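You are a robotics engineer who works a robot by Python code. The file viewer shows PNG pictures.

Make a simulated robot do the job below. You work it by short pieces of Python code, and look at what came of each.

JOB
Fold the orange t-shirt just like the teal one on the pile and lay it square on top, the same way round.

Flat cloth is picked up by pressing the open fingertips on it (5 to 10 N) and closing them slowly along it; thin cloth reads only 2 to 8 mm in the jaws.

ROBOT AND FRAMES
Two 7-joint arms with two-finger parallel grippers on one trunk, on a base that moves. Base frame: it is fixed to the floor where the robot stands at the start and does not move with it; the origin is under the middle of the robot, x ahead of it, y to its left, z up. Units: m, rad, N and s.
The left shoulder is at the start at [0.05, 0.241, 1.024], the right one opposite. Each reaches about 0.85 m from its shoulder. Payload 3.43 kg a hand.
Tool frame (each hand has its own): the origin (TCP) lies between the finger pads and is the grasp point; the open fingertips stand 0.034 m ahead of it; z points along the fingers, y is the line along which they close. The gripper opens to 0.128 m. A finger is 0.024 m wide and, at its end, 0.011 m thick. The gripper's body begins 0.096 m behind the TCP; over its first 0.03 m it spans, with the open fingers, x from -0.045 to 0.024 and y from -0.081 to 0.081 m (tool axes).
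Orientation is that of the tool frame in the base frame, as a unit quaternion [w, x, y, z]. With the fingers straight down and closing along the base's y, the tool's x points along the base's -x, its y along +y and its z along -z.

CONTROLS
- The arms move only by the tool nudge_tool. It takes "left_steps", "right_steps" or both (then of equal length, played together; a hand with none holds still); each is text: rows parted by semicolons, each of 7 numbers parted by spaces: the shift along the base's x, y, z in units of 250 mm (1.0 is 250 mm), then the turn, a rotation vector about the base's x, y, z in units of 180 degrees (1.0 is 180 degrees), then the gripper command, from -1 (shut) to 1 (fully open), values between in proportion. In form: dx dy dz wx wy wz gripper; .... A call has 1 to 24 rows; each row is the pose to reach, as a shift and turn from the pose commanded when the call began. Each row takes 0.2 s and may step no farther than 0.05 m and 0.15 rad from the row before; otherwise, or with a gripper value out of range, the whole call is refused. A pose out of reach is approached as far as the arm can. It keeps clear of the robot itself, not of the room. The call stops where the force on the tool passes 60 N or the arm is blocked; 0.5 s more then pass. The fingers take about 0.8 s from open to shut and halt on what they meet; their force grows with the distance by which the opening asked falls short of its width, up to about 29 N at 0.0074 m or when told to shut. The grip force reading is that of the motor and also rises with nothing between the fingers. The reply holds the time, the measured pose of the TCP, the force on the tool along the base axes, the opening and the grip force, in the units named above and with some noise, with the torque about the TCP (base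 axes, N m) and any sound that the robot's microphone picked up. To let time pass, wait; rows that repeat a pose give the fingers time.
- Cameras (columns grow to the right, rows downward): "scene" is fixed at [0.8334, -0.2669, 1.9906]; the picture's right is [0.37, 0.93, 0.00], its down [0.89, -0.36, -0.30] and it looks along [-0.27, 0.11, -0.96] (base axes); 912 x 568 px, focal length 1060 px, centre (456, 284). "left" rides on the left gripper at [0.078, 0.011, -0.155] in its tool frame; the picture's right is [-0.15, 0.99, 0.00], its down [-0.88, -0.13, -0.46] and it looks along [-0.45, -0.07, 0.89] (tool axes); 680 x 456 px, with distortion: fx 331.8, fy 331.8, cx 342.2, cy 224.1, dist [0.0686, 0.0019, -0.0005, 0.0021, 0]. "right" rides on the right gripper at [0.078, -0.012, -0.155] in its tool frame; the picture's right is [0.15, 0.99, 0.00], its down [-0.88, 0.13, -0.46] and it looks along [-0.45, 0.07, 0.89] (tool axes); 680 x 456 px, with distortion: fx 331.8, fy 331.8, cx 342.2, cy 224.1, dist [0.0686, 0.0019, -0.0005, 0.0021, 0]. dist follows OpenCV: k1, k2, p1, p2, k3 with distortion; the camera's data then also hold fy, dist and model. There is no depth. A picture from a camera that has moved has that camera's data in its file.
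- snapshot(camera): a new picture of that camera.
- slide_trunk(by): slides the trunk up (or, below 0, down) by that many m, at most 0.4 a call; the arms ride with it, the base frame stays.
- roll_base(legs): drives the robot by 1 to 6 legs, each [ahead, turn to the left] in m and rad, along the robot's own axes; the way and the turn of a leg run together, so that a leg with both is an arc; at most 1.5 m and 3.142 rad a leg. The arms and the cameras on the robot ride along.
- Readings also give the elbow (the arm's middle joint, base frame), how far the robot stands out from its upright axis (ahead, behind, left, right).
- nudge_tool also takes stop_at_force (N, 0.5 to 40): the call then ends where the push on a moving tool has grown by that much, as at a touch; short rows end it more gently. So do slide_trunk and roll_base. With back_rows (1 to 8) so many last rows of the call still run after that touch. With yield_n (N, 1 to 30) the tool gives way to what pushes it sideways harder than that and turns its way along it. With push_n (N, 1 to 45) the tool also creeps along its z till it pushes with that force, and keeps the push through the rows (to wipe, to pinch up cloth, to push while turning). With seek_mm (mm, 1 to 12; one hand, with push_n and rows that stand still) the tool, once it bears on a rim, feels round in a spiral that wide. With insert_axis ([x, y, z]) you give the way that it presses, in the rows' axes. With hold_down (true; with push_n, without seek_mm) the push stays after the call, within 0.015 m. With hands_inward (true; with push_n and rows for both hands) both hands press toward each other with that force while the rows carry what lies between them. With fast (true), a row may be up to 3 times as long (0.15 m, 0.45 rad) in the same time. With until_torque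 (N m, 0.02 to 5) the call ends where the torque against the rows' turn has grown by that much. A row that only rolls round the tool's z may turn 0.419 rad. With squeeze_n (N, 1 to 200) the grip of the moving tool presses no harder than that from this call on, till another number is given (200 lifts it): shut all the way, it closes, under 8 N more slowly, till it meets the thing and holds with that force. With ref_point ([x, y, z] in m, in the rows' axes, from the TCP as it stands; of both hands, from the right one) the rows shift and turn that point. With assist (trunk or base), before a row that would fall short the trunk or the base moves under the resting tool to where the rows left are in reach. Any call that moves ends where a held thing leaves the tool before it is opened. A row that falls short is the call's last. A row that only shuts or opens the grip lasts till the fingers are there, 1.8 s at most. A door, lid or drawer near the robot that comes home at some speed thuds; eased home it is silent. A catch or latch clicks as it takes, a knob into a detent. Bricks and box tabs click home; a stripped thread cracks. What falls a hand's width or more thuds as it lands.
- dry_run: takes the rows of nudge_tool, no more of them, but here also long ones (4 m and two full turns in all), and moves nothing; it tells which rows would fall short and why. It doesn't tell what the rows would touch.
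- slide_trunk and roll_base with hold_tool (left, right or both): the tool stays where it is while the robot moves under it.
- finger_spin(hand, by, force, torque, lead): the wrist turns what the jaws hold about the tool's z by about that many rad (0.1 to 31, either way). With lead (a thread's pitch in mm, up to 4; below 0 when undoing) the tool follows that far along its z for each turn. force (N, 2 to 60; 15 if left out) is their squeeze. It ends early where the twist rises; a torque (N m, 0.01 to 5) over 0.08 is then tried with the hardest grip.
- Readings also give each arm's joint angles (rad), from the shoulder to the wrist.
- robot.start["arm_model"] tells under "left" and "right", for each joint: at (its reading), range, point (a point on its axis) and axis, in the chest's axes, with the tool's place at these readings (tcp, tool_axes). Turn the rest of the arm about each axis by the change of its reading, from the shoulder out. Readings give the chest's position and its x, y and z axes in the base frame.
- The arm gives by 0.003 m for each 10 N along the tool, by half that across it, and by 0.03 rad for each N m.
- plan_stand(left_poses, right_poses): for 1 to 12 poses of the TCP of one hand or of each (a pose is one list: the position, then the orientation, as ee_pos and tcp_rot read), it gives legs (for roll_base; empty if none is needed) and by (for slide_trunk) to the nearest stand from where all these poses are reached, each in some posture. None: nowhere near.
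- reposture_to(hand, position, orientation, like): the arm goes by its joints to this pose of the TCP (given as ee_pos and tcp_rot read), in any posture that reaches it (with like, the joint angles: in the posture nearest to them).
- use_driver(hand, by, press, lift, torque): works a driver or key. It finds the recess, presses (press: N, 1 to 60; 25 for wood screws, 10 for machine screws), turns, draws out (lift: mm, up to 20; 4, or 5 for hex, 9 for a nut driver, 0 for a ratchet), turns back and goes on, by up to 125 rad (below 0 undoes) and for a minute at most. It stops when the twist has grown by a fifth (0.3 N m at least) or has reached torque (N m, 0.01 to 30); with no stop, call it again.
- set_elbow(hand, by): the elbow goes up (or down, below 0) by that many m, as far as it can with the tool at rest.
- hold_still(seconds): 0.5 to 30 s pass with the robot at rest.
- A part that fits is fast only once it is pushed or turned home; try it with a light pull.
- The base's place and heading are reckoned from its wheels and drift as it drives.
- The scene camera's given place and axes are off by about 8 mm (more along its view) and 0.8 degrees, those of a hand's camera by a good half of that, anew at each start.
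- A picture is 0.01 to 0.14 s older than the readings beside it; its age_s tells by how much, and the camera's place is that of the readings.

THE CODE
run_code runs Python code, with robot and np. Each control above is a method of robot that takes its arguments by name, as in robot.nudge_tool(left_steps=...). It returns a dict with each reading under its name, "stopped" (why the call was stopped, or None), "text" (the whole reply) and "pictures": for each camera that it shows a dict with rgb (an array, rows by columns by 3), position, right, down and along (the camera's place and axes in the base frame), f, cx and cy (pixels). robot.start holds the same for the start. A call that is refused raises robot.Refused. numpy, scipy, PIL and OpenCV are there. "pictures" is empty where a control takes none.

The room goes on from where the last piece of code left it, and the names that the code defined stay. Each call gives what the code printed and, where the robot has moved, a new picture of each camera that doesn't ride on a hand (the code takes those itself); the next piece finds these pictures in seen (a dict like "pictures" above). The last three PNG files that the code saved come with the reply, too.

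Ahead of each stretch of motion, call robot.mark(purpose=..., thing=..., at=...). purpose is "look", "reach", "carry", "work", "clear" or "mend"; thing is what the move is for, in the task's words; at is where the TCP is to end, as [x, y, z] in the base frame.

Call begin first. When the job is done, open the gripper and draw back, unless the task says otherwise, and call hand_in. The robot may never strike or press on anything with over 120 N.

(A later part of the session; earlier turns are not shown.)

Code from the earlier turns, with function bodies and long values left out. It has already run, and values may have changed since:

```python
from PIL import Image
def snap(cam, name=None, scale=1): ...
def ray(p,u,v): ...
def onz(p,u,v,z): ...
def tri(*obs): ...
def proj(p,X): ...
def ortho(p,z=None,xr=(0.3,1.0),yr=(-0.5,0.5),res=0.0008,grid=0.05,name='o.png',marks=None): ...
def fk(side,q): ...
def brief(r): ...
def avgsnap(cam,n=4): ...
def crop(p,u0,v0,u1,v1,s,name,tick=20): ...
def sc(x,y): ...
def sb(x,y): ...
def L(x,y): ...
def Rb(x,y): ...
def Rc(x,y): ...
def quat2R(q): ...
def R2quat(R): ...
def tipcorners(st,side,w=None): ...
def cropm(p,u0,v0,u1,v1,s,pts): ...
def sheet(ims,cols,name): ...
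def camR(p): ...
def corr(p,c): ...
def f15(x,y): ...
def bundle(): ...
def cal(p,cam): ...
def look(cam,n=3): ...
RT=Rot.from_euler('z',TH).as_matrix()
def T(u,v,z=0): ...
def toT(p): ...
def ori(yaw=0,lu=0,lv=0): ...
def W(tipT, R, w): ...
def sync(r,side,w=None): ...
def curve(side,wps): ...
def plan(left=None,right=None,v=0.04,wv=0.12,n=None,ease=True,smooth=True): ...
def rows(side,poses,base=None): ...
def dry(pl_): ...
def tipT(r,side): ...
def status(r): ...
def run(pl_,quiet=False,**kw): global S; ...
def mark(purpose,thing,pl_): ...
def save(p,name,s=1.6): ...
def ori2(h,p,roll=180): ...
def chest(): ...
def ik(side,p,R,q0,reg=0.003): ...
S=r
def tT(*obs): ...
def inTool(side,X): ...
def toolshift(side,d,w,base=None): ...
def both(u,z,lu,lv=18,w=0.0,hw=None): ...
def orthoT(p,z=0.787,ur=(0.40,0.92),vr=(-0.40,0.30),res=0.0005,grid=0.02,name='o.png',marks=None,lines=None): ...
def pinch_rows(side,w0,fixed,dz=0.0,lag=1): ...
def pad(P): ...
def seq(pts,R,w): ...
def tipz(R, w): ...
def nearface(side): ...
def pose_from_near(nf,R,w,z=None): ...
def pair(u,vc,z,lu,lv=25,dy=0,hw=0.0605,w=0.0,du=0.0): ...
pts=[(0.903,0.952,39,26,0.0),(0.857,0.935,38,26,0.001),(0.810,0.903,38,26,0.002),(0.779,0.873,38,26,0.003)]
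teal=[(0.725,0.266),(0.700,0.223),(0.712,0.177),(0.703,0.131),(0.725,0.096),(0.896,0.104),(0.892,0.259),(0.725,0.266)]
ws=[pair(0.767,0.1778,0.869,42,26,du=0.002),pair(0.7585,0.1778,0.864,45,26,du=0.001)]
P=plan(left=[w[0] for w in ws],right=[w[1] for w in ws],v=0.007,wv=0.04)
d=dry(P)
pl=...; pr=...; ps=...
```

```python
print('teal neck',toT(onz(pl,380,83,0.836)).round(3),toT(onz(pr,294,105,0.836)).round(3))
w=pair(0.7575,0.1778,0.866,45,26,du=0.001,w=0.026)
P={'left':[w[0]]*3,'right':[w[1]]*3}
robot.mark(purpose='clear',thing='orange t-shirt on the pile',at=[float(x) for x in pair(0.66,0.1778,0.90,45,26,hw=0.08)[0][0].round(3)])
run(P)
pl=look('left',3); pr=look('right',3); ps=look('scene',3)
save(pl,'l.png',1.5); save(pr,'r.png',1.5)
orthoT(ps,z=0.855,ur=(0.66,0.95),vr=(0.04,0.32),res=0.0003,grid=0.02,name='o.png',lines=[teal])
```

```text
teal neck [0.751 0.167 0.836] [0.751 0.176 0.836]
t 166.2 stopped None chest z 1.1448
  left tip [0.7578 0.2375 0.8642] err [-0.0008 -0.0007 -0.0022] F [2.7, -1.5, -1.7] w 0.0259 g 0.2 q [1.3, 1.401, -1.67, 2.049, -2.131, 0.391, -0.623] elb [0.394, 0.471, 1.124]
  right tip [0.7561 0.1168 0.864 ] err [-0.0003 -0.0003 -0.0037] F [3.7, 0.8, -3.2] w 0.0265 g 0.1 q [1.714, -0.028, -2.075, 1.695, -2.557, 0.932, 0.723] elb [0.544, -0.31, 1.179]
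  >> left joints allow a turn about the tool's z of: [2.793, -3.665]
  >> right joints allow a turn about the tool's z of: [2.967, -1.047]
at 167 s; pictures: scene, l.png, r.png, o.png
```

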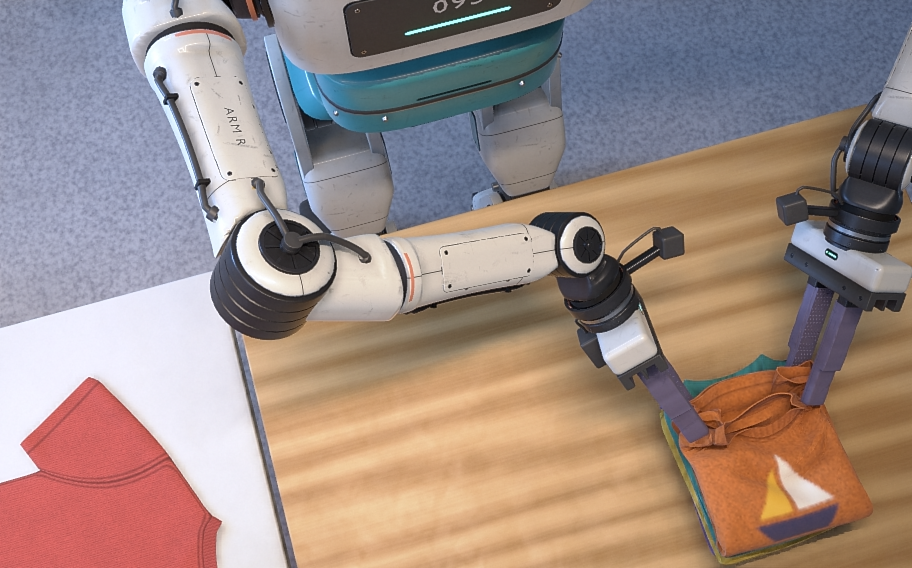

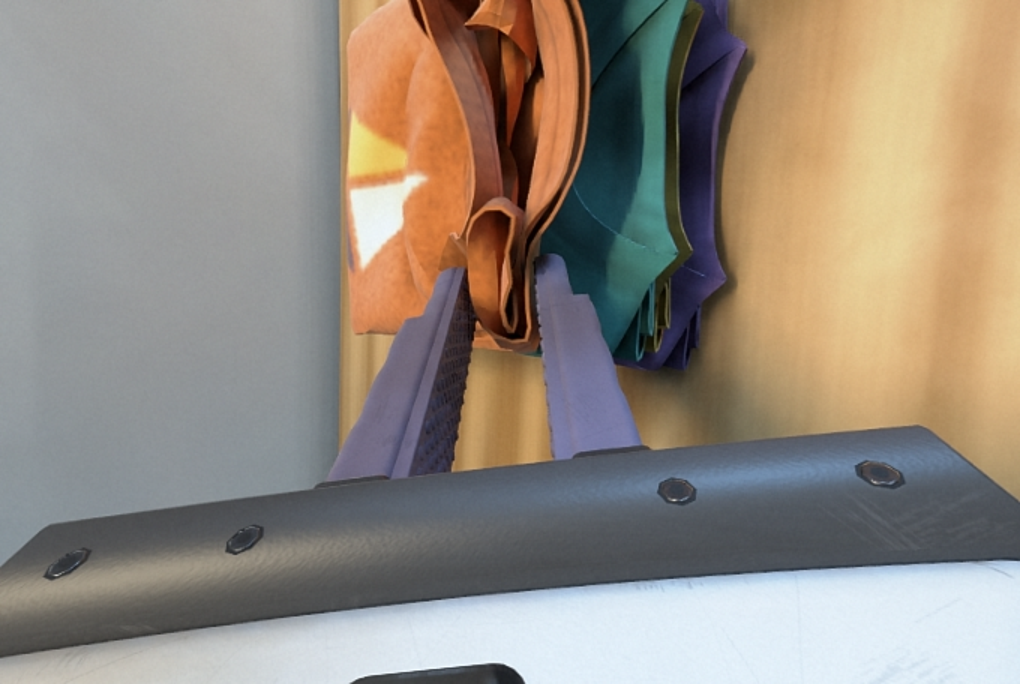

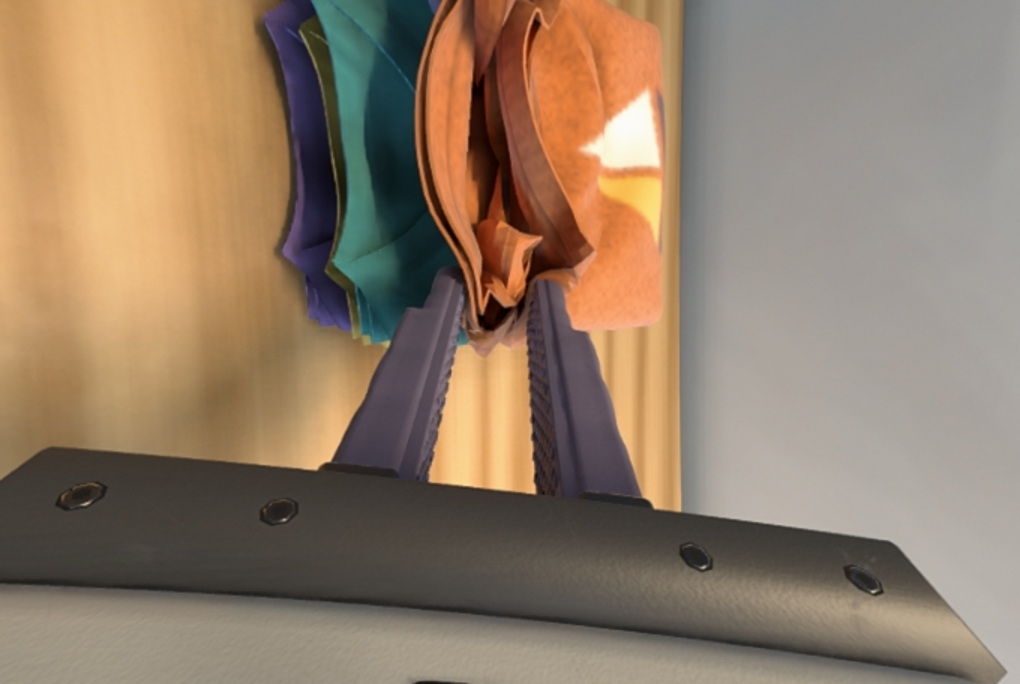

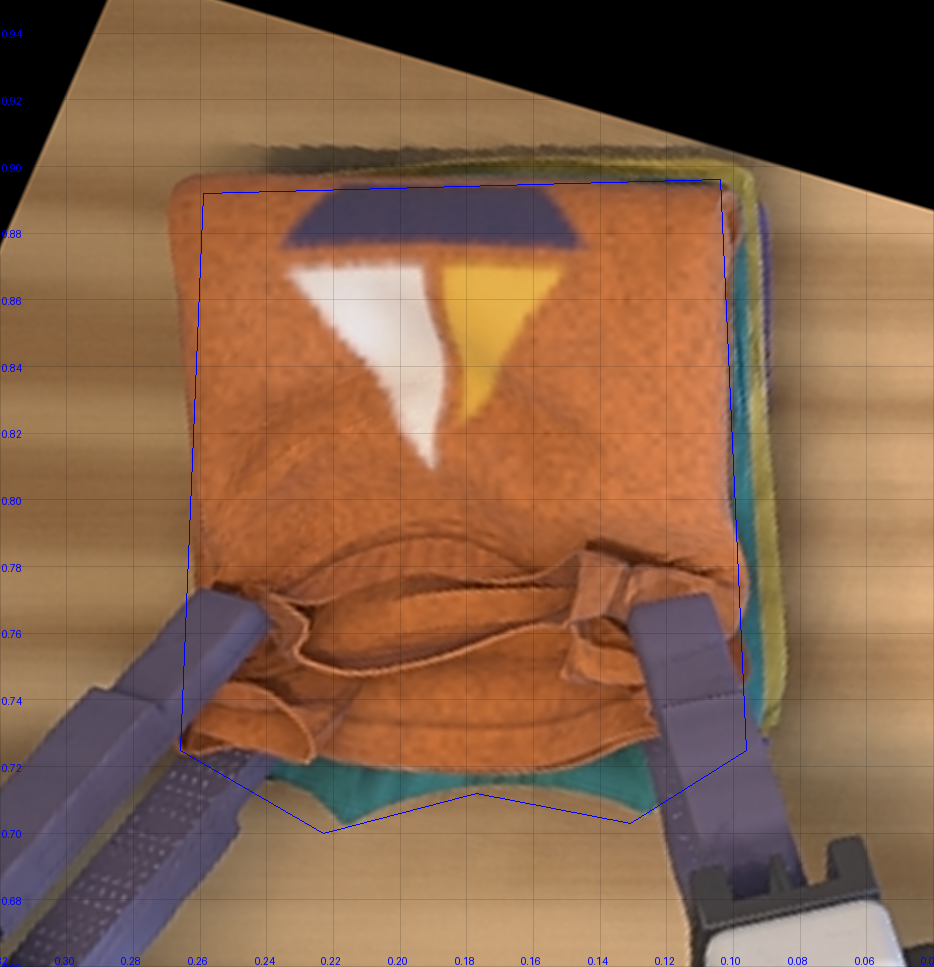

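```python
ws=[pair(0.735,0.1778,0.868,45,26,hw=0.063,w=0.030),pair(0.705,0.1778,0.873,43,26,hw=0.068,w=0.034),pair(0.675,0.1778,0.895,38,26,hw=0.078,w=0.036)]
P=plan(left=[w[0] for w in ws],right=[w[1] for w in ws],v=0.012,wv=0.06)
d=dry(P); print(d['text'])
if 'every row' in d['text']:
    run(P)
    pl=look('left',3); pr=look('right',3); ps=look('scene',3)
    save(pl,'l.png',1.5); save(pr,'r.png',1.5)
    orthoT(ps,z=0.855,ur=(0.66,0.95),vr=(0.04,0.32),res=0.0003,grid=0.02,name='o.png',lines=[teal])
```

```text
10 rows: every row is in reach
every row is in reach
t 169.1 stopped None chest z 1.1445
  left tip [0.6743 0.2549 0.8936] err [-0.0007 -0.0008 -0.0019] F [3.2, -2.5, -1.8] w 0.0358 g 0.1 q [1.33, 1.662, -1.583, 2.26, -1.745, 0.562, -0.925] elb [0.319, 0.488, 1.146]
  right tip [0.6746 0.0985 0.8931] err [-0.0004 -0.0012 -0.0038] F [1.5, 0.4, -1.3] w 0.0344 g 0.1 q [1.819, 0.056, -1.983, 1.984, -2.402, 1.033, 0.744] elb [0.537, -0.335, 1.213]
  >> left joints allow a turn about the tool's z of: [2.094, -3.84]
  >> right joints allow a turn about the tool's z of: [3.142, -1.571]
at 169 s; pictures: scene, l.png, r.png, o.png
```

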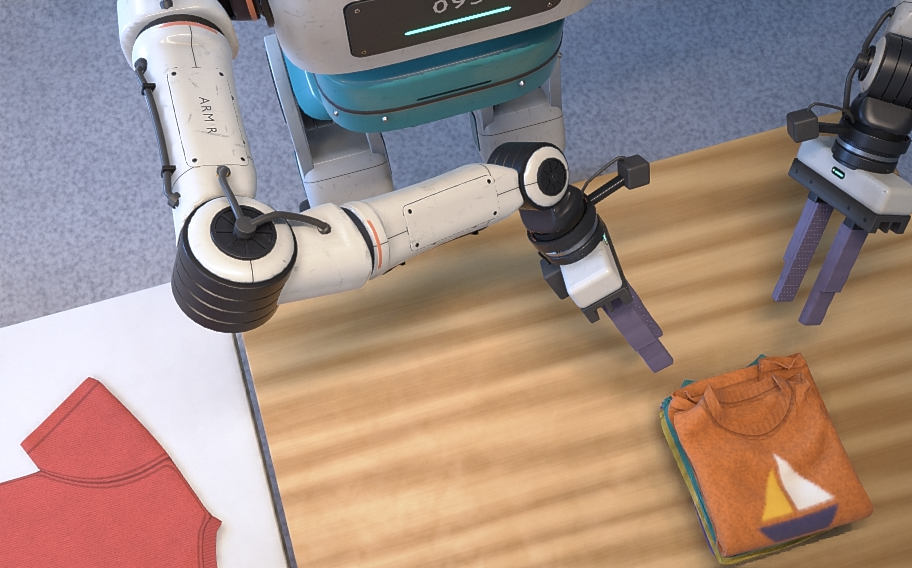

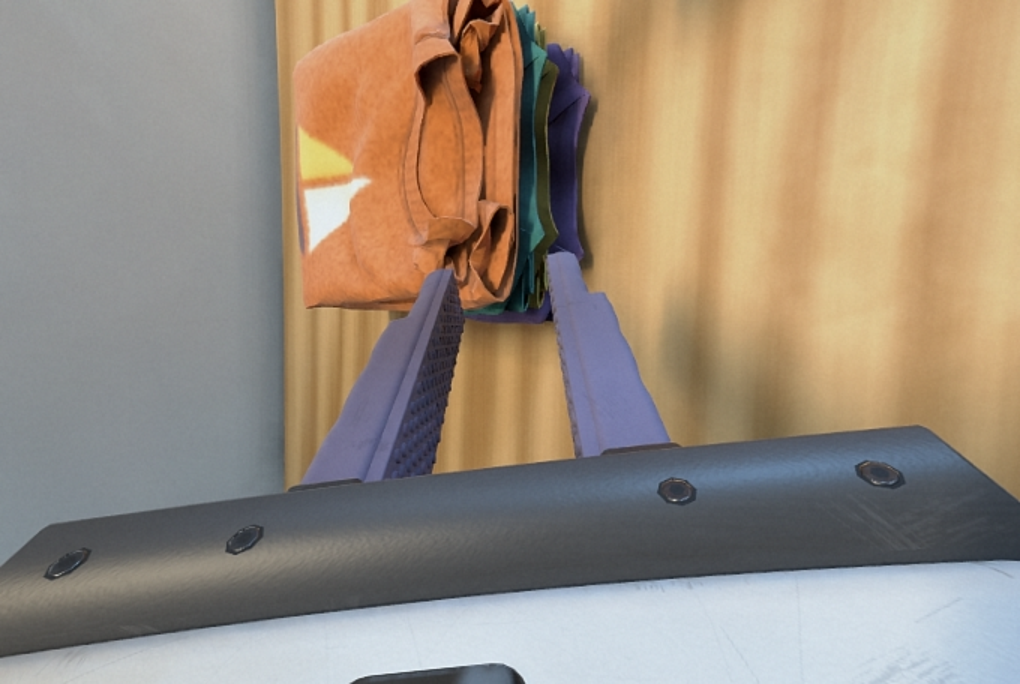

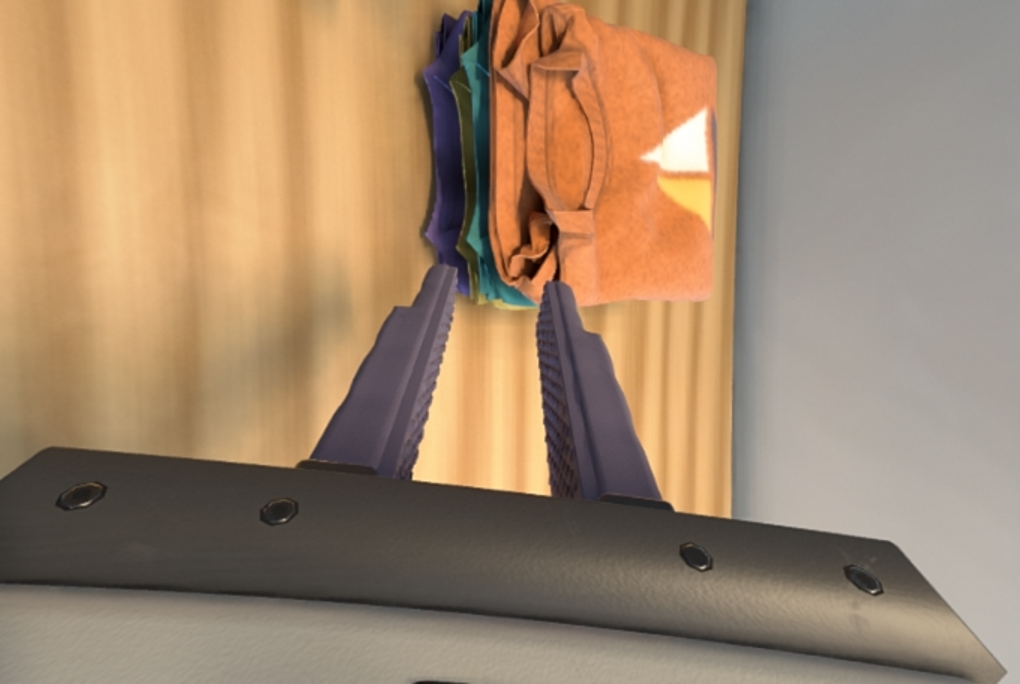

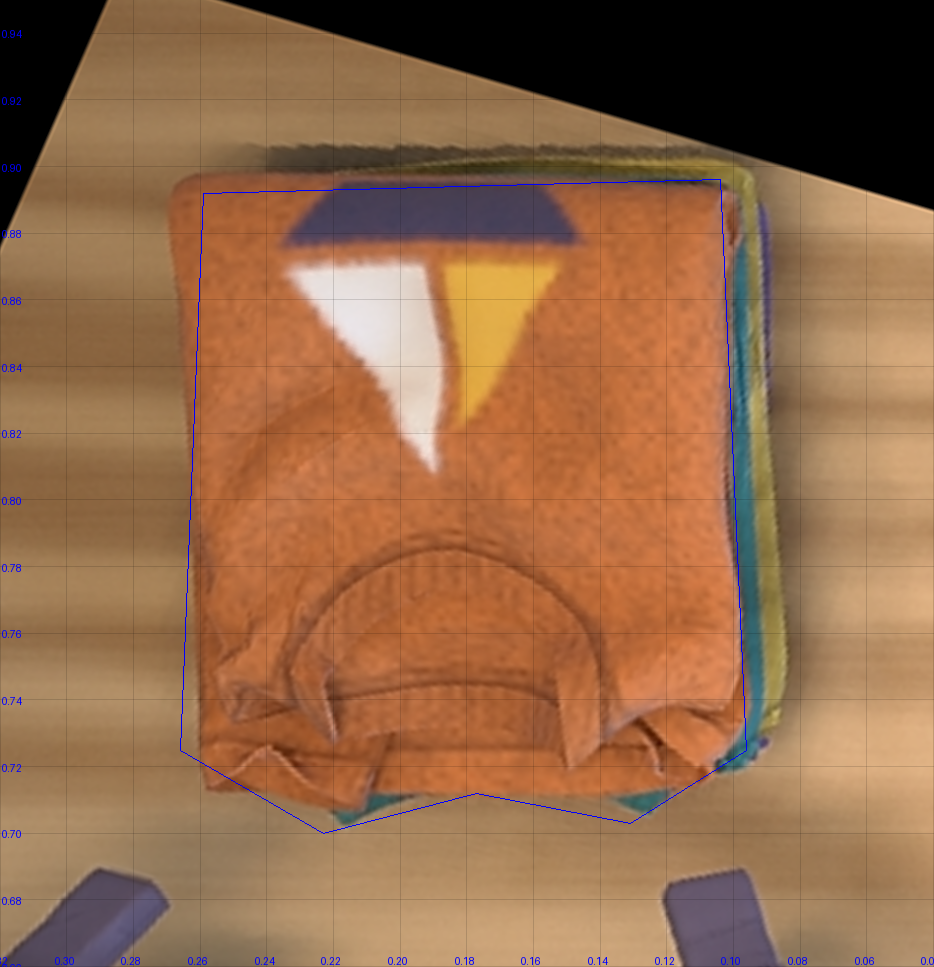

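```python
p0=cal(robot.start['pictures']['scene'],'scene') if 'scene' in robot.start['pictures'] else None
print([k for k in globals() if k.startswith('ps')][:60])
A=orthoT(ps,z=0.86,ur=(0.68,0.92),vr=(0.07,0.29),res=0.00035,grid=0.02,name=None)
try:
    B=orthoT(p0,z=0.836,ur=(0.68,0.92),vr=(0.07,0.29),res=0.00035,grid=0.02,name=None)
    I=Image.new('RGB',(A.width*2,A.height)); I.paste(A,(0,0)); I.paste(B,(A.width,0)); I.save('o.png')
except Exception as e: print(e)
pl=look('left',6); pr=look('right',6)
crop(pl,180,0,410,230,4.5,'a.png'); crop(pr,270,0,500,230,4.5,'b.png')
```

```text
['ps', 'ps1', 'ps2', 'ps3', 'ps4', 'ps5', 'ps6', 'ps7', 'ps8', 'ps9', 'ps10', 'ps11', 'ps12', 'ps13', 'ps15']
at 169 s; pictures: o.png, a.png, b.png
```

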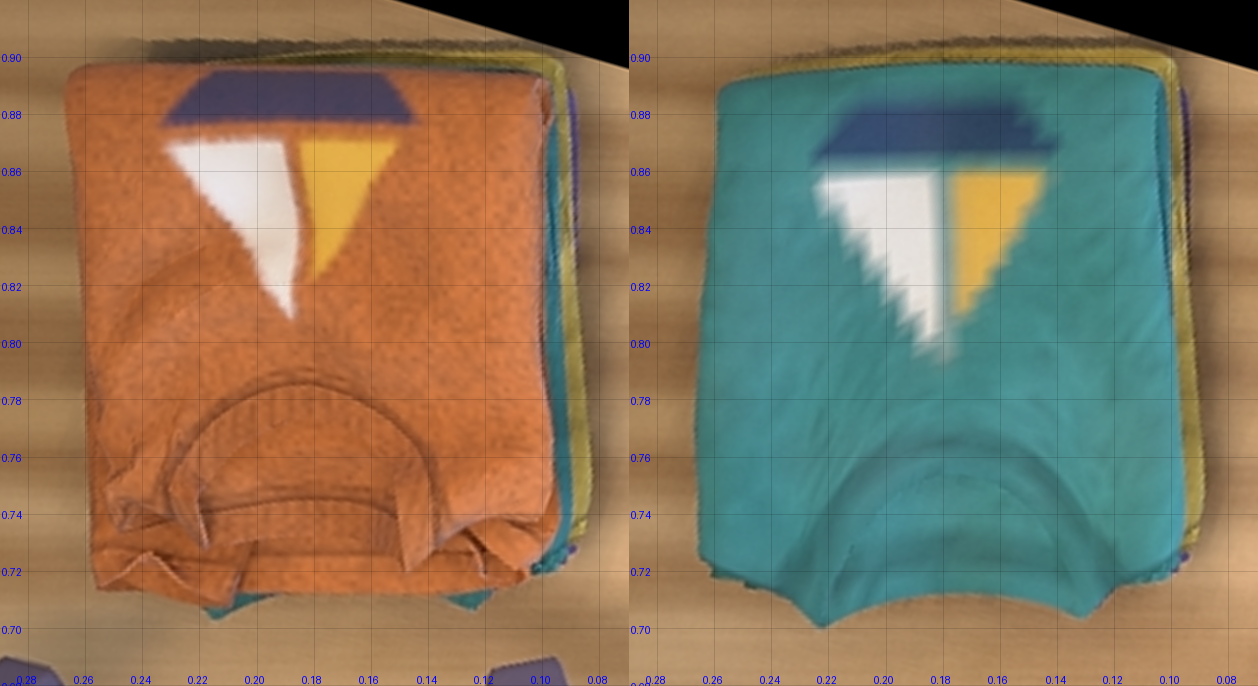

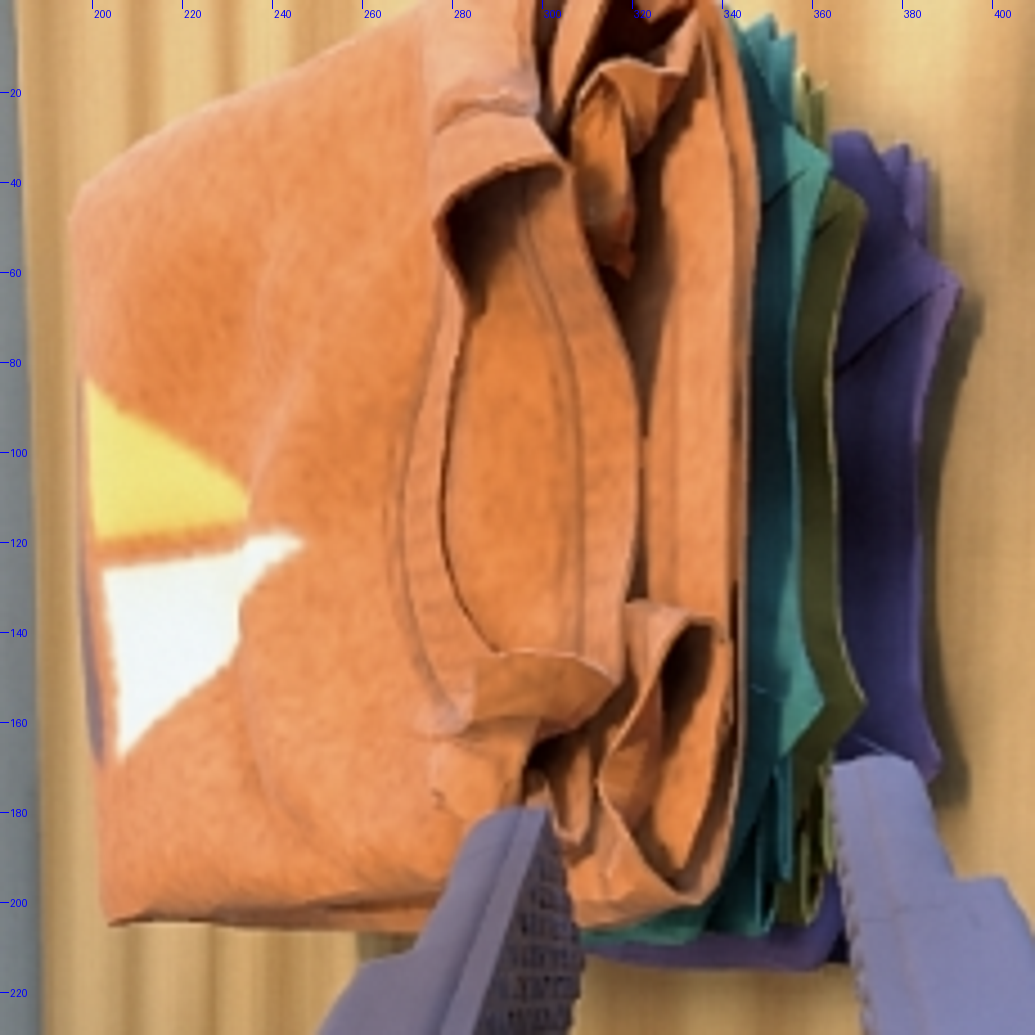

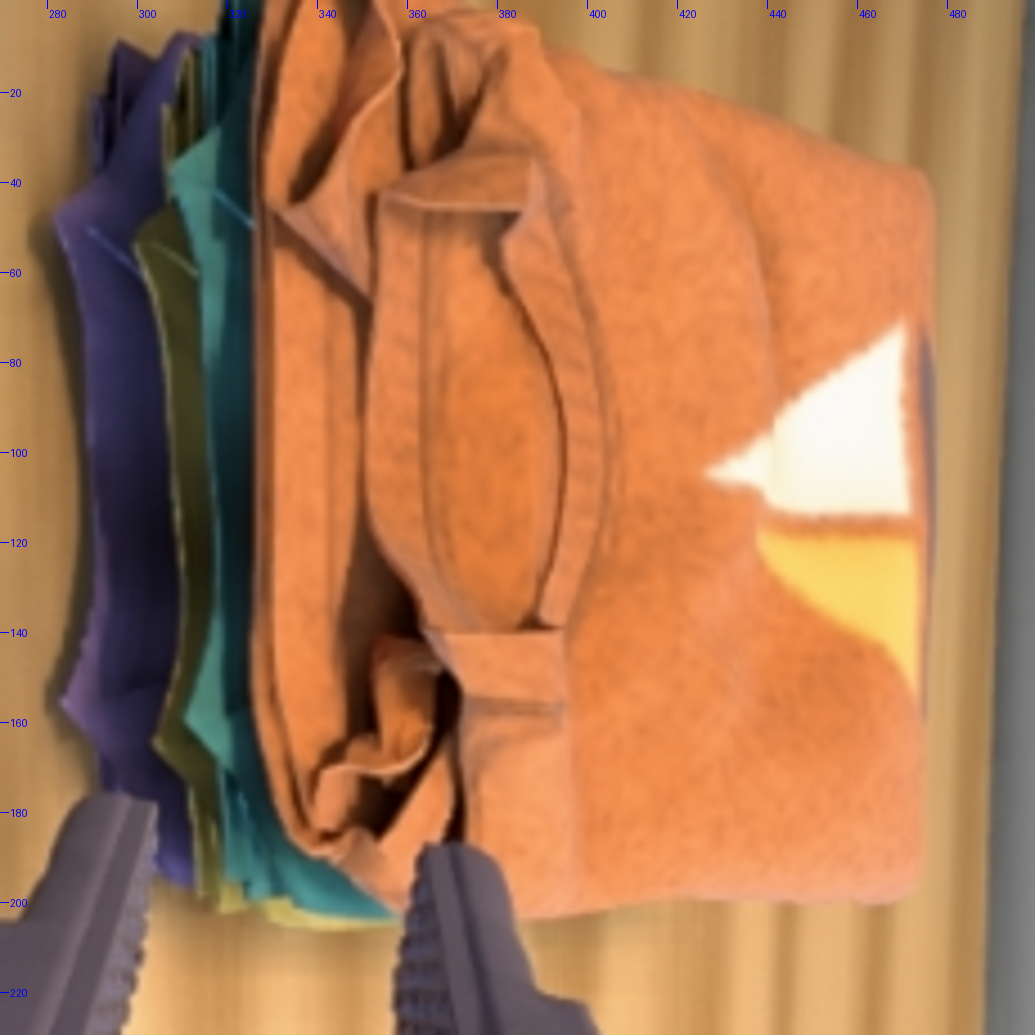

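```python
F={'sail tip':((246.5,120),(426,104.5)),'yellow tip':((234,111),(438,118)),'white outer':((206,168),(470,71)),'white inner':((202.5,126),(471.5,114)),
'yellow outer':((198.5,83),(473,155)),'collar tip L':((316,151),(354,44)),'collar tip R':((305,36),(363,139)),'hem flap L':((338,137),(330,45)),
'collar kink L':((285,145),(387,46)),'collar kink R':((276,48),(393,139)),'flap R top':((313,13),(360,169)),'flap R in':((319,60),(353,143)),'flap L top':((313,174),(359,12)),
'teal tip L':((363,156),(307,38)),'teal tip R':((364,35),(310,159)),'neck front mid':((278,110),(395,100)),'back neck mid':((322,105),(351,92)),'far L':((203,203),(474,38)),'far R':((196,44),(473,197)),'sh L':((276,177),(389,8))}
for k,(a,b) in F.items(): print(k,tT((pl,*a),(pr,*b)))
ps=look('scene',8); crop(ps,645,335,890,568,4.2,'s.png')
```

```text
sail tip (array([0.8077, 0.1851, 0.866 ]), array([0.0004, 0.0004]))
yellow tip (array([0.8238, 0.1752, 0.8682]), array([0.0005, 0.0005]))
white outer (array([0.867 , 0.2256, 0.8738]), array([0.0003, 0.0003]))
white inner (array([0.869 , 0.1843, 0.8757]), array([0.0001, 0.0001]))
yellow outer (array([0.8699, 0.1436, 0.878 ]), array([0.0001, 0.0001]))
collar tip L (array([0.7288, 0.2184, 0.8556]), array([0.0007, 0.0007]))
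collar tip R (array([0.7202, 0.1426, 0.8753]), array([0.0011, 0.0011]))
hem flap L (array([0.7049, 0.2105, 0.8563]), array([0.001, 0.001]))
collar kink L (array([0.7451, 0.2149, 0.8743]), array([0.0001, 0.0001]))
collar kink R (array([0.747 , 0.145 , 0.8803]), array([0.0006, 0.0006]))
flap R top (array([0.7247, 0.1218, 0.8652]), array([0.0003, 0.0003]))
flap R in (array([0.7348, 0.1455, 0.8472]), array([0.0004, 0.0004]))
flap L top (array([0.726 , 0.2372, 0.8628]), array([0.0002, 0.0002]))
teal tip L (array([0.6996, 0.2221, 0.8332]), array([0.0002, 0.0002]))
teal tip R (array([0.7016, 0.1312, 0.8323]), array([0.0004, 0.0004]))
neck front mid (array([0.7675, 0.1822, 0.8632]), array([0.0002, 0.0002]))
back neck mid (array([0.7265, 0.183 , 0.853 ]), array([0.0003, 0.0003]))
far L (array([0.8785, 0.2609, 0.8709]), array([0.0009, 0.0009]))
far R (array([0.8836, 0.1016, 0.8719]), array([0.0003, 0.0003]))
sh L (array([0.7449, 0.2398, 0.8796]), array([0.0029, 0.0029]))
at 169 s; pictures: s.png
```

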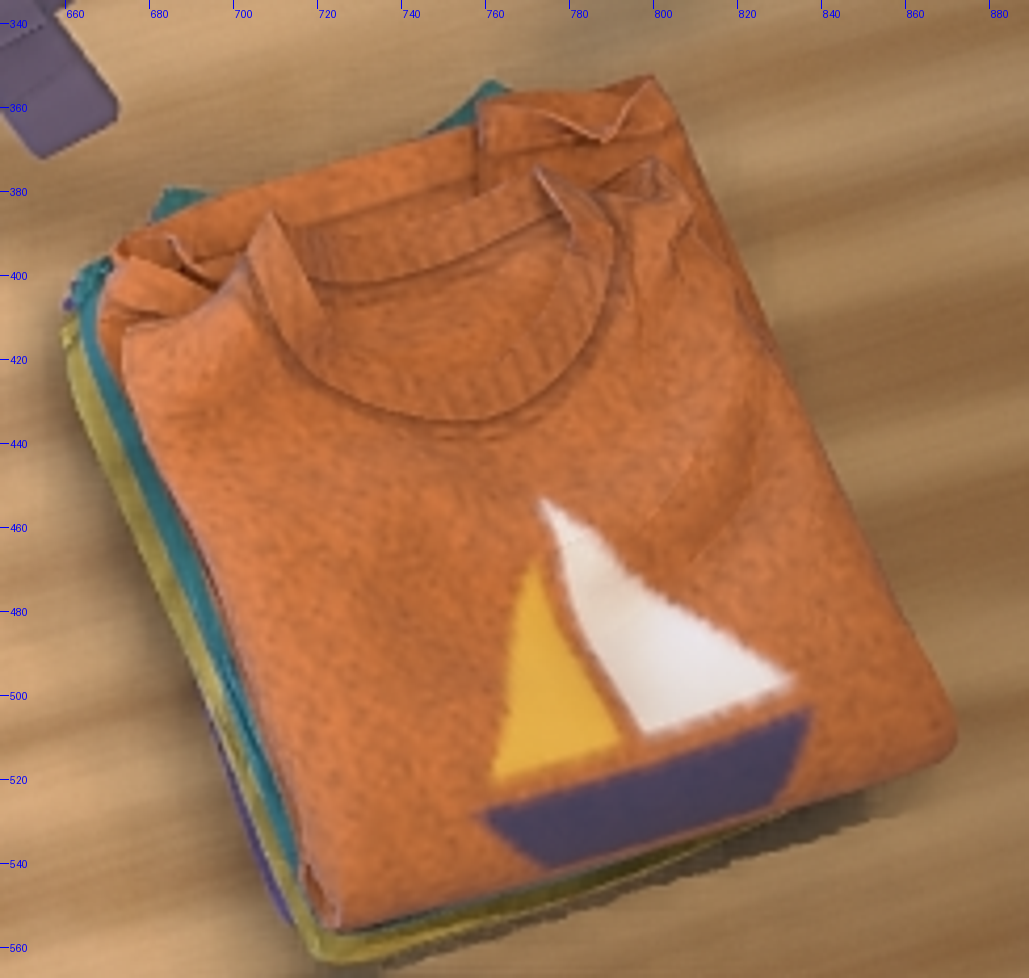

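```python
def duo(L,R_,lu,lv=26,wl=0.033,wr=0.036):
    return W(L,ori(90,lu,-lv),wl),W(R_,ori(-90,lu,lv),wr)
for lu in (0,6,12):
  for lv in (26,):
    ws=[duo((0.712,0.236,0.908),(0.708,0.125,0.911),(38+lu)/2-3,lv),duo((0.7385,0.2245,0.893),(0.733,0.141,0.897),lu,lv),duo((0.740,0.2215,0.864),(0.734,0.1445,0.869),lu,lv),duo((0.715,0.227,0.872),(0.712,0.137,0.874),lu,lv)]
    P=plan(left=[w[0] for w in ws],right=[w[1] for w in ws],v=0.02,wv=0.1)
    d=dry(P); print(lu,lv,len(P['left']),d['text'][:400])
w=ws[2]
cl=w[0][0]+w[0][1]@np.array([0.078,0.011,-0.155]); cr=w[1][0]+w[1][1]@np.array([0.078,-0.012,-0.155]); print('cams',toT(cl),toT(cr),np.linalg.norm(cl-cr))
```

```text
12 rows: every row is in reach
0 26 12 every row is in reach
11 rows: every row is in reach
6 26 11 every row is in reach
10 rows: every row is in reach
12 26 10 every row is in reach
cams [0.6876 0.2331 1.0616] [0.6807 0.133  1.0664] 0.10049602515924379
at 169 s; pictures: scene
```

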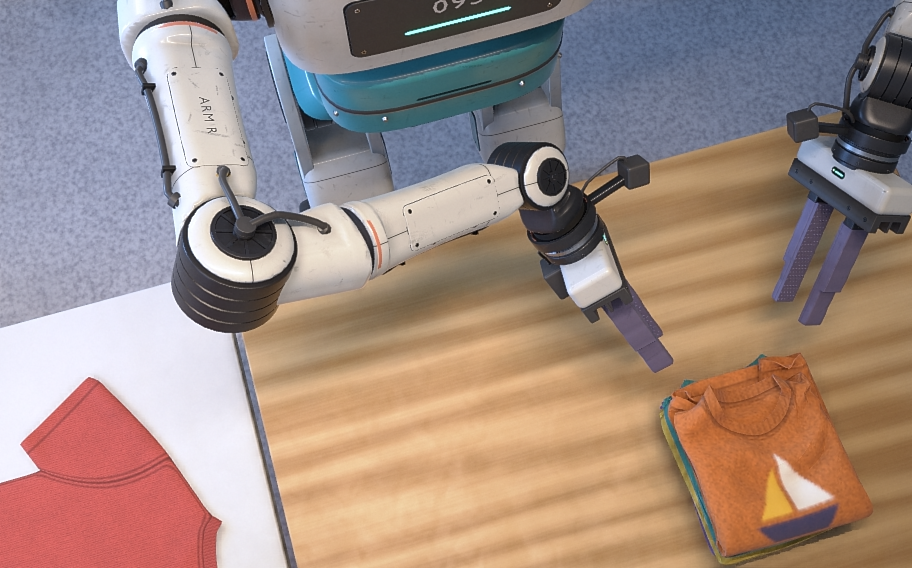

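```python
lu=0
ws=[duo((0.708,0.238,0.910),(0.705,0.123,0.913),17),duo((0.739,0.2235,0.894),(0.7335,0.1425,0.898),lu)]
P=plan(left=[w[0] for w in ws],right=[w[1] for w in ws],v=0.02,wv=0.1)
d=dry(P); print(d['text'])
if 'every row' in d['text']:
    robot.mark(purpose='reach',thing='collar of the orange t-shirt',at=[float(x) for x in duo((0.740,0.2215,0.864),(0.734,0.1445,0.869),0)[0][0].round(3)])
    run(P)
    pl=look('left',4); pr=look('right',4); ps=look('scene',3)
    save(pl,'l.png',1.5); save(pr,'r.png',1.5)
```

```text
9 rows: every row is in reach
every row is in reach
t 171.5 stopped None chest z 1.1442
  left tip [0.7384 0.2229 0.8915] err [-0.0005 -0.0006 -0.0025] F [1.4, -1.7, -0.9] w 0.0329 g 0.1 q [1.546, 0.983, -1.566, 1.426, -1.168, 1.367, -1.159] elb [0.507, 0.402, 1.14]
  right tip [0.7327 0.1416 0.8944] err [-0.0006 -0.0006 -0.0035] F [0.7, -0.1, -1.8] w 0.0344 g 0.1 q [1.635, -0.094, -1.71, 0.991, -1.194, 1.105, -0.569] elb [0.546, -0.287, 1.161]
  >> left joints allow a turn about the tool's z of: [1.745, -4.363]
  >> right joints allow a turn about the tool's z of: [3.84, -2.443]
at 171 s; pictures: scene, l.png, r.png
```

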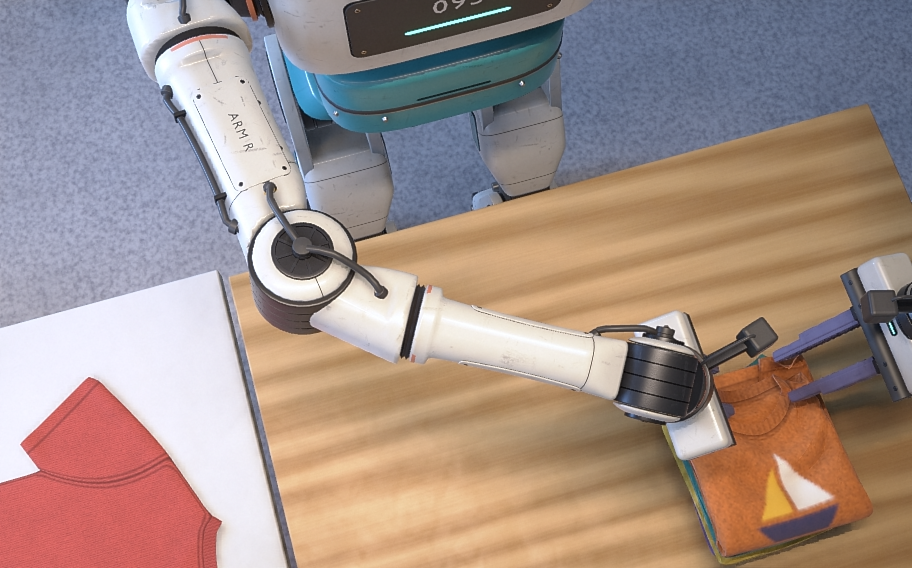

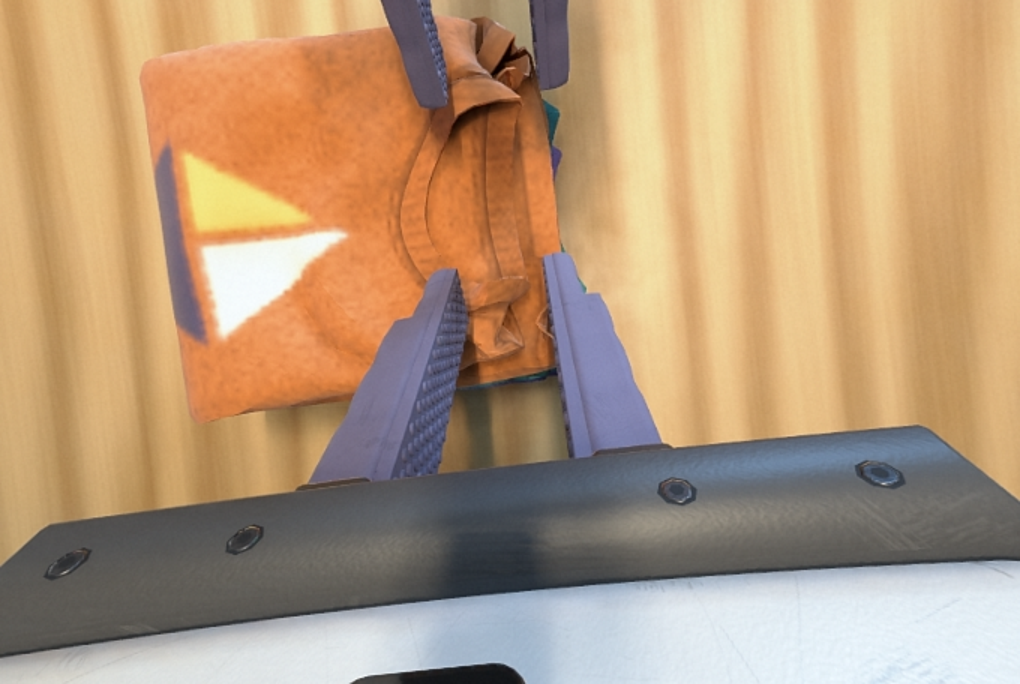

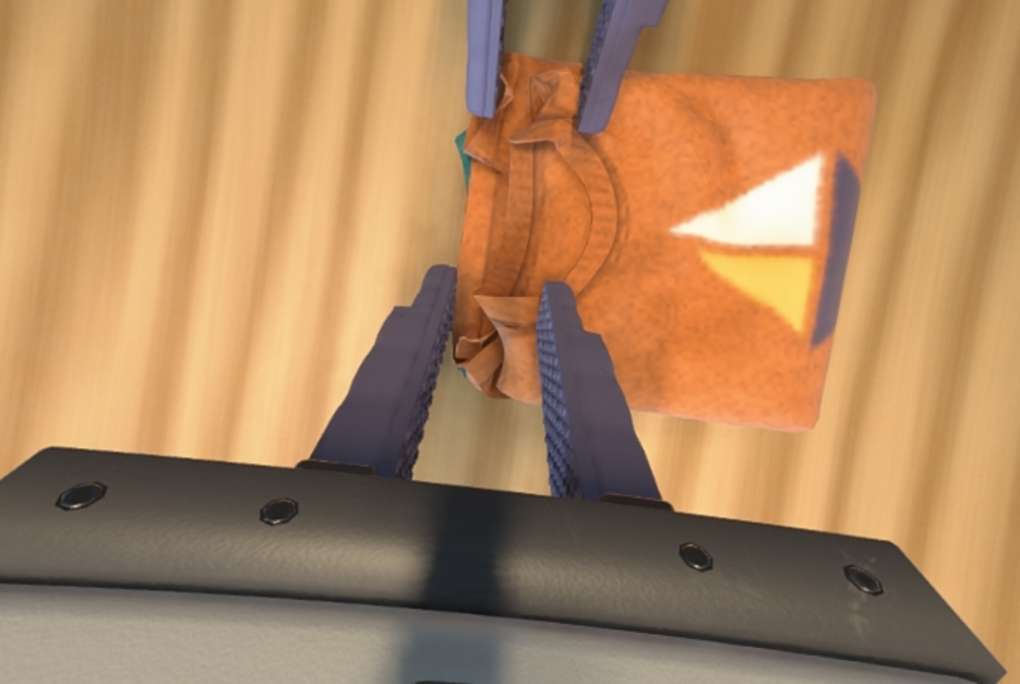

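```python
w=duo((0.7405,0.2225,0.8635),(0.7350,0.1445,0.868),0)
P=plan(left=[w[0]],right=[w[1]],v=0.012)
run(P,quiet=True)
pl1=look('left',2); pr1=look('right',2)
near=RT@np.array([-1.,0,0])
a=pinch_rows('left',0.033,near,0.0,lag=0); b=pinch_rows('right',0.036,near,0.0,lag=0)
n=max(len(a),len(b)); a=a+[a[-1]]*(n-len(a)); b=b+[b[-1]]*(n-len(b))
print([round(x[2],4) for x in a],[round(x[2],4) for x in b])
run({'left':a,'right':b})
pl=look('left',4); pr=look('right',4); ps=look('scene',3)
crop(pl,60,0,440,300,2.7,'l.png'); crop(pr,240,0,620,300,2.7,'r.png')
orthoT(ps,z=0.865,ur=(0.66,0.95),vr=(0.04,0.32),res=0.0003,grid=0.02,name='o.png',lines=[teal])
```

```text
[np.float64(0.0255), np.float64(0.018), 0.0, 0.0, 0.0, 0.0, 0.0] [np.float64(0.0285), np.float64(0.021), np.float64(0.0135), 0.0, 0.0, 0.0, 0.0]
t 174.7 stopped None chest z 1.1442
  left tip [0.7255 0.2219 0.8611] err [-0.0006 -0.0006 -0.0024] F [0.7, -0.2, -0.5] w 0.0018 g 0.0 q [1.485, 1.019, -1.573, 1.492, -1.197, 1.295, -1.157] elb [0.498, 0.41, 1.129]
  right tip [0.7188 0.1434 0.8641] err [-0.0001 -0.0009 -0.0038] F [1.8, 0.1, -1.9] w 0.002 g 28.8 q [1.597, -0.077, -1.747, 1.068, -1.237, 1.033, -0.515] elb [0.546, -0.293, 1.149]
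  >> left joints allow a turn about the tool's z of: [1.745, -4.363]
  >> right joints allow a turn about the tool's z of: [3.84, -2.443]
at 175 s; pictures: scene, l.png, r.png, o.png
```

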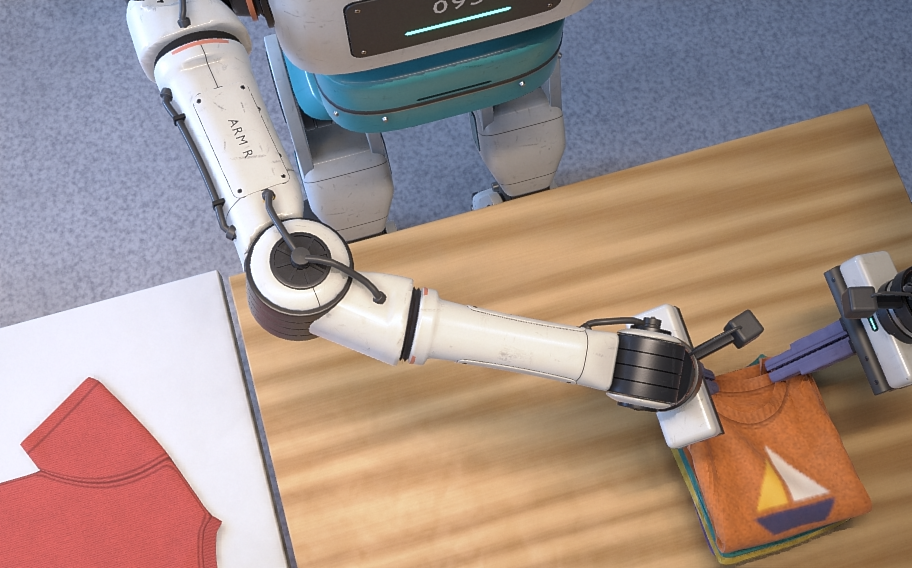

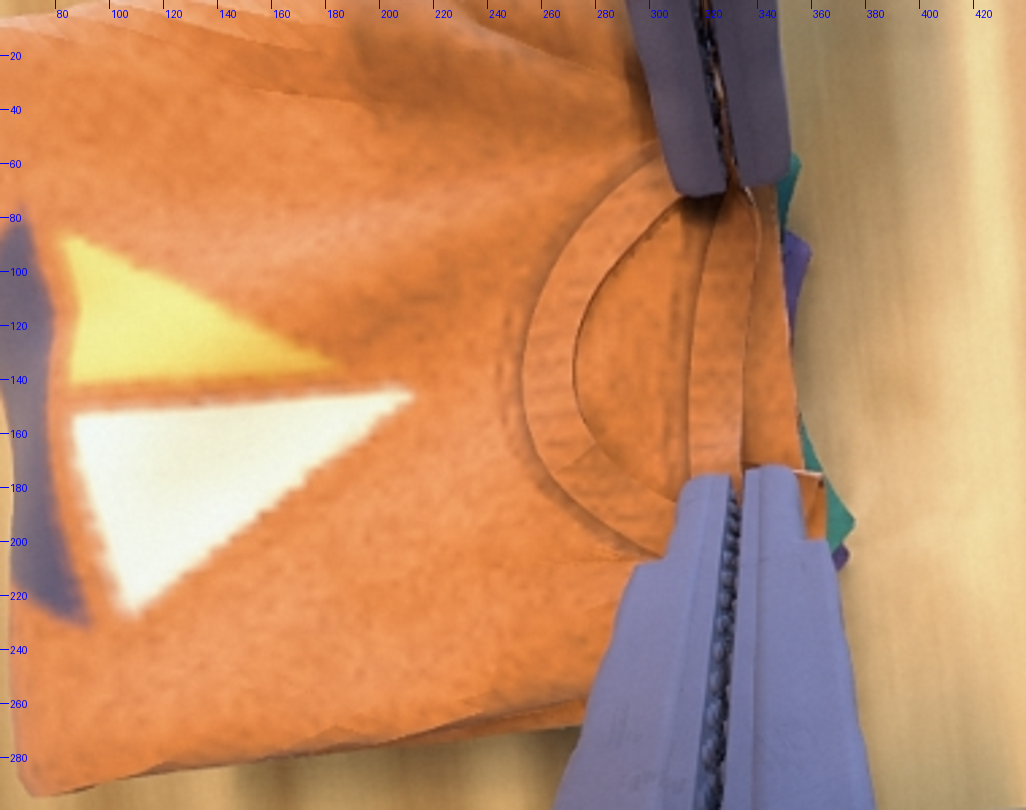

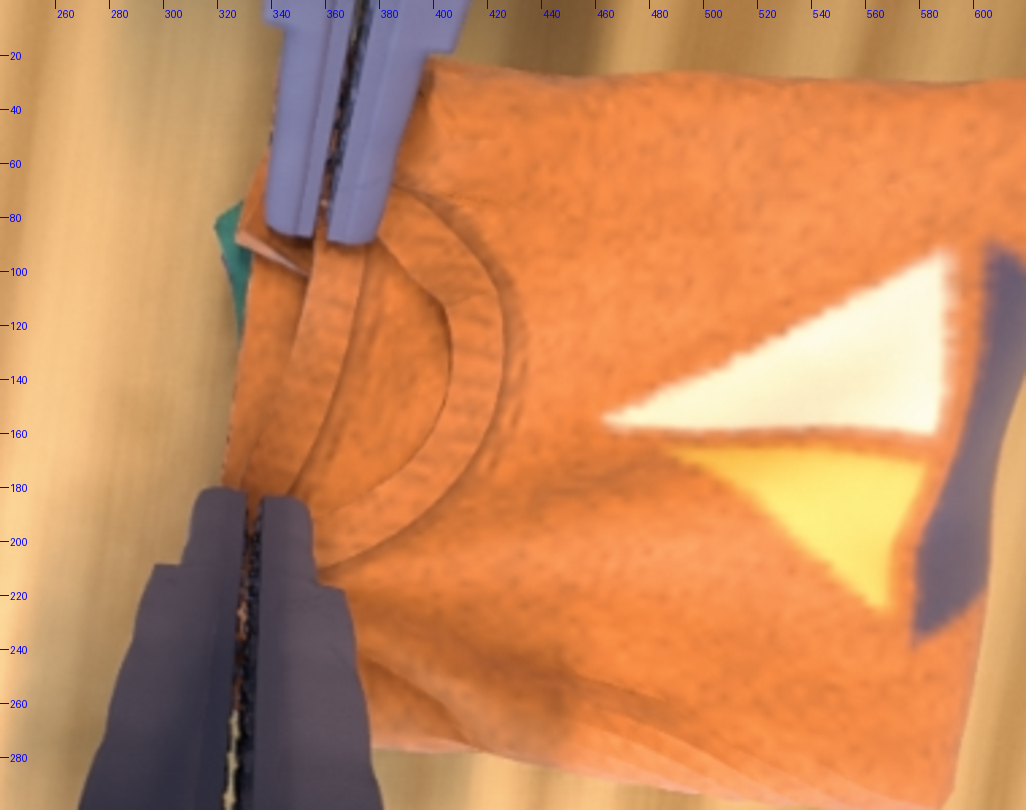

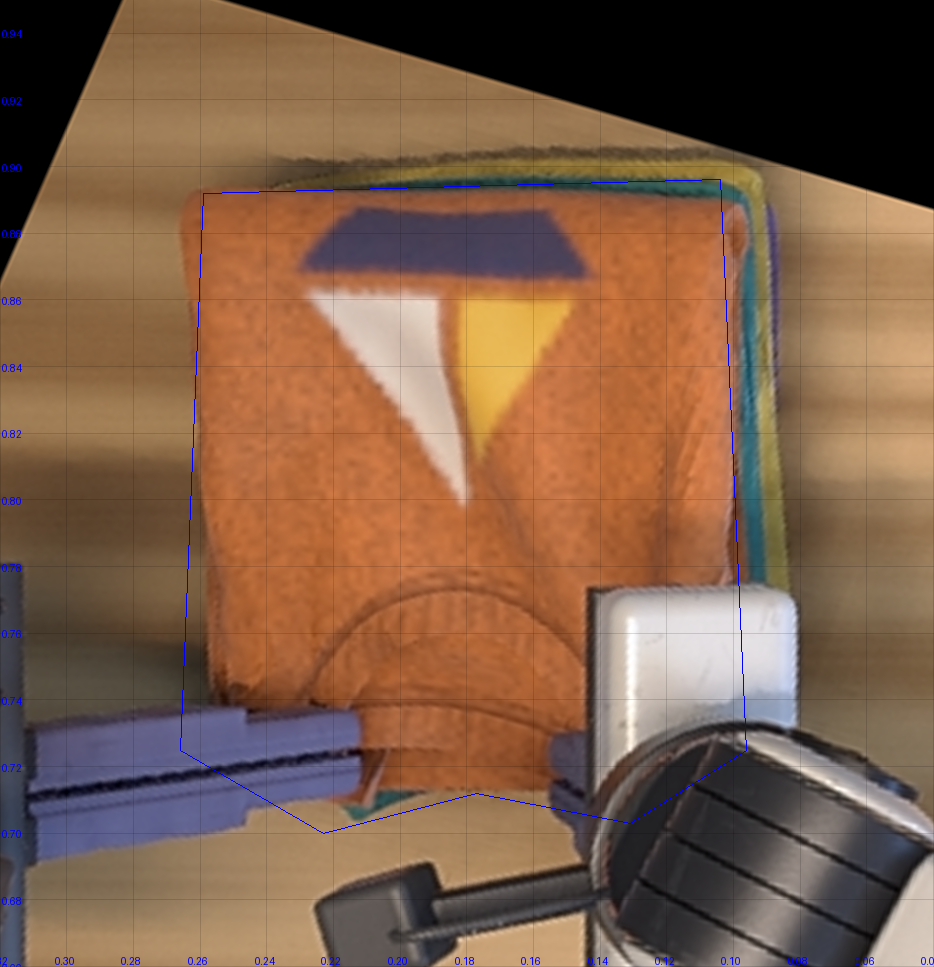

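```python
r=robot.snapshot(camera='left')
print(r['text'][:1200])
pl=look('left',6); pr=look('right',6)
crop(pr,300,20,420,130,8,'a.png'); crop(pl,280,150,400,290,7,'b.png'); crop(look('scene',8),730,335,850,420,8,'c.png')
```

```text
taken
at 175 s; pictures: a.png, b.png, c.png
```

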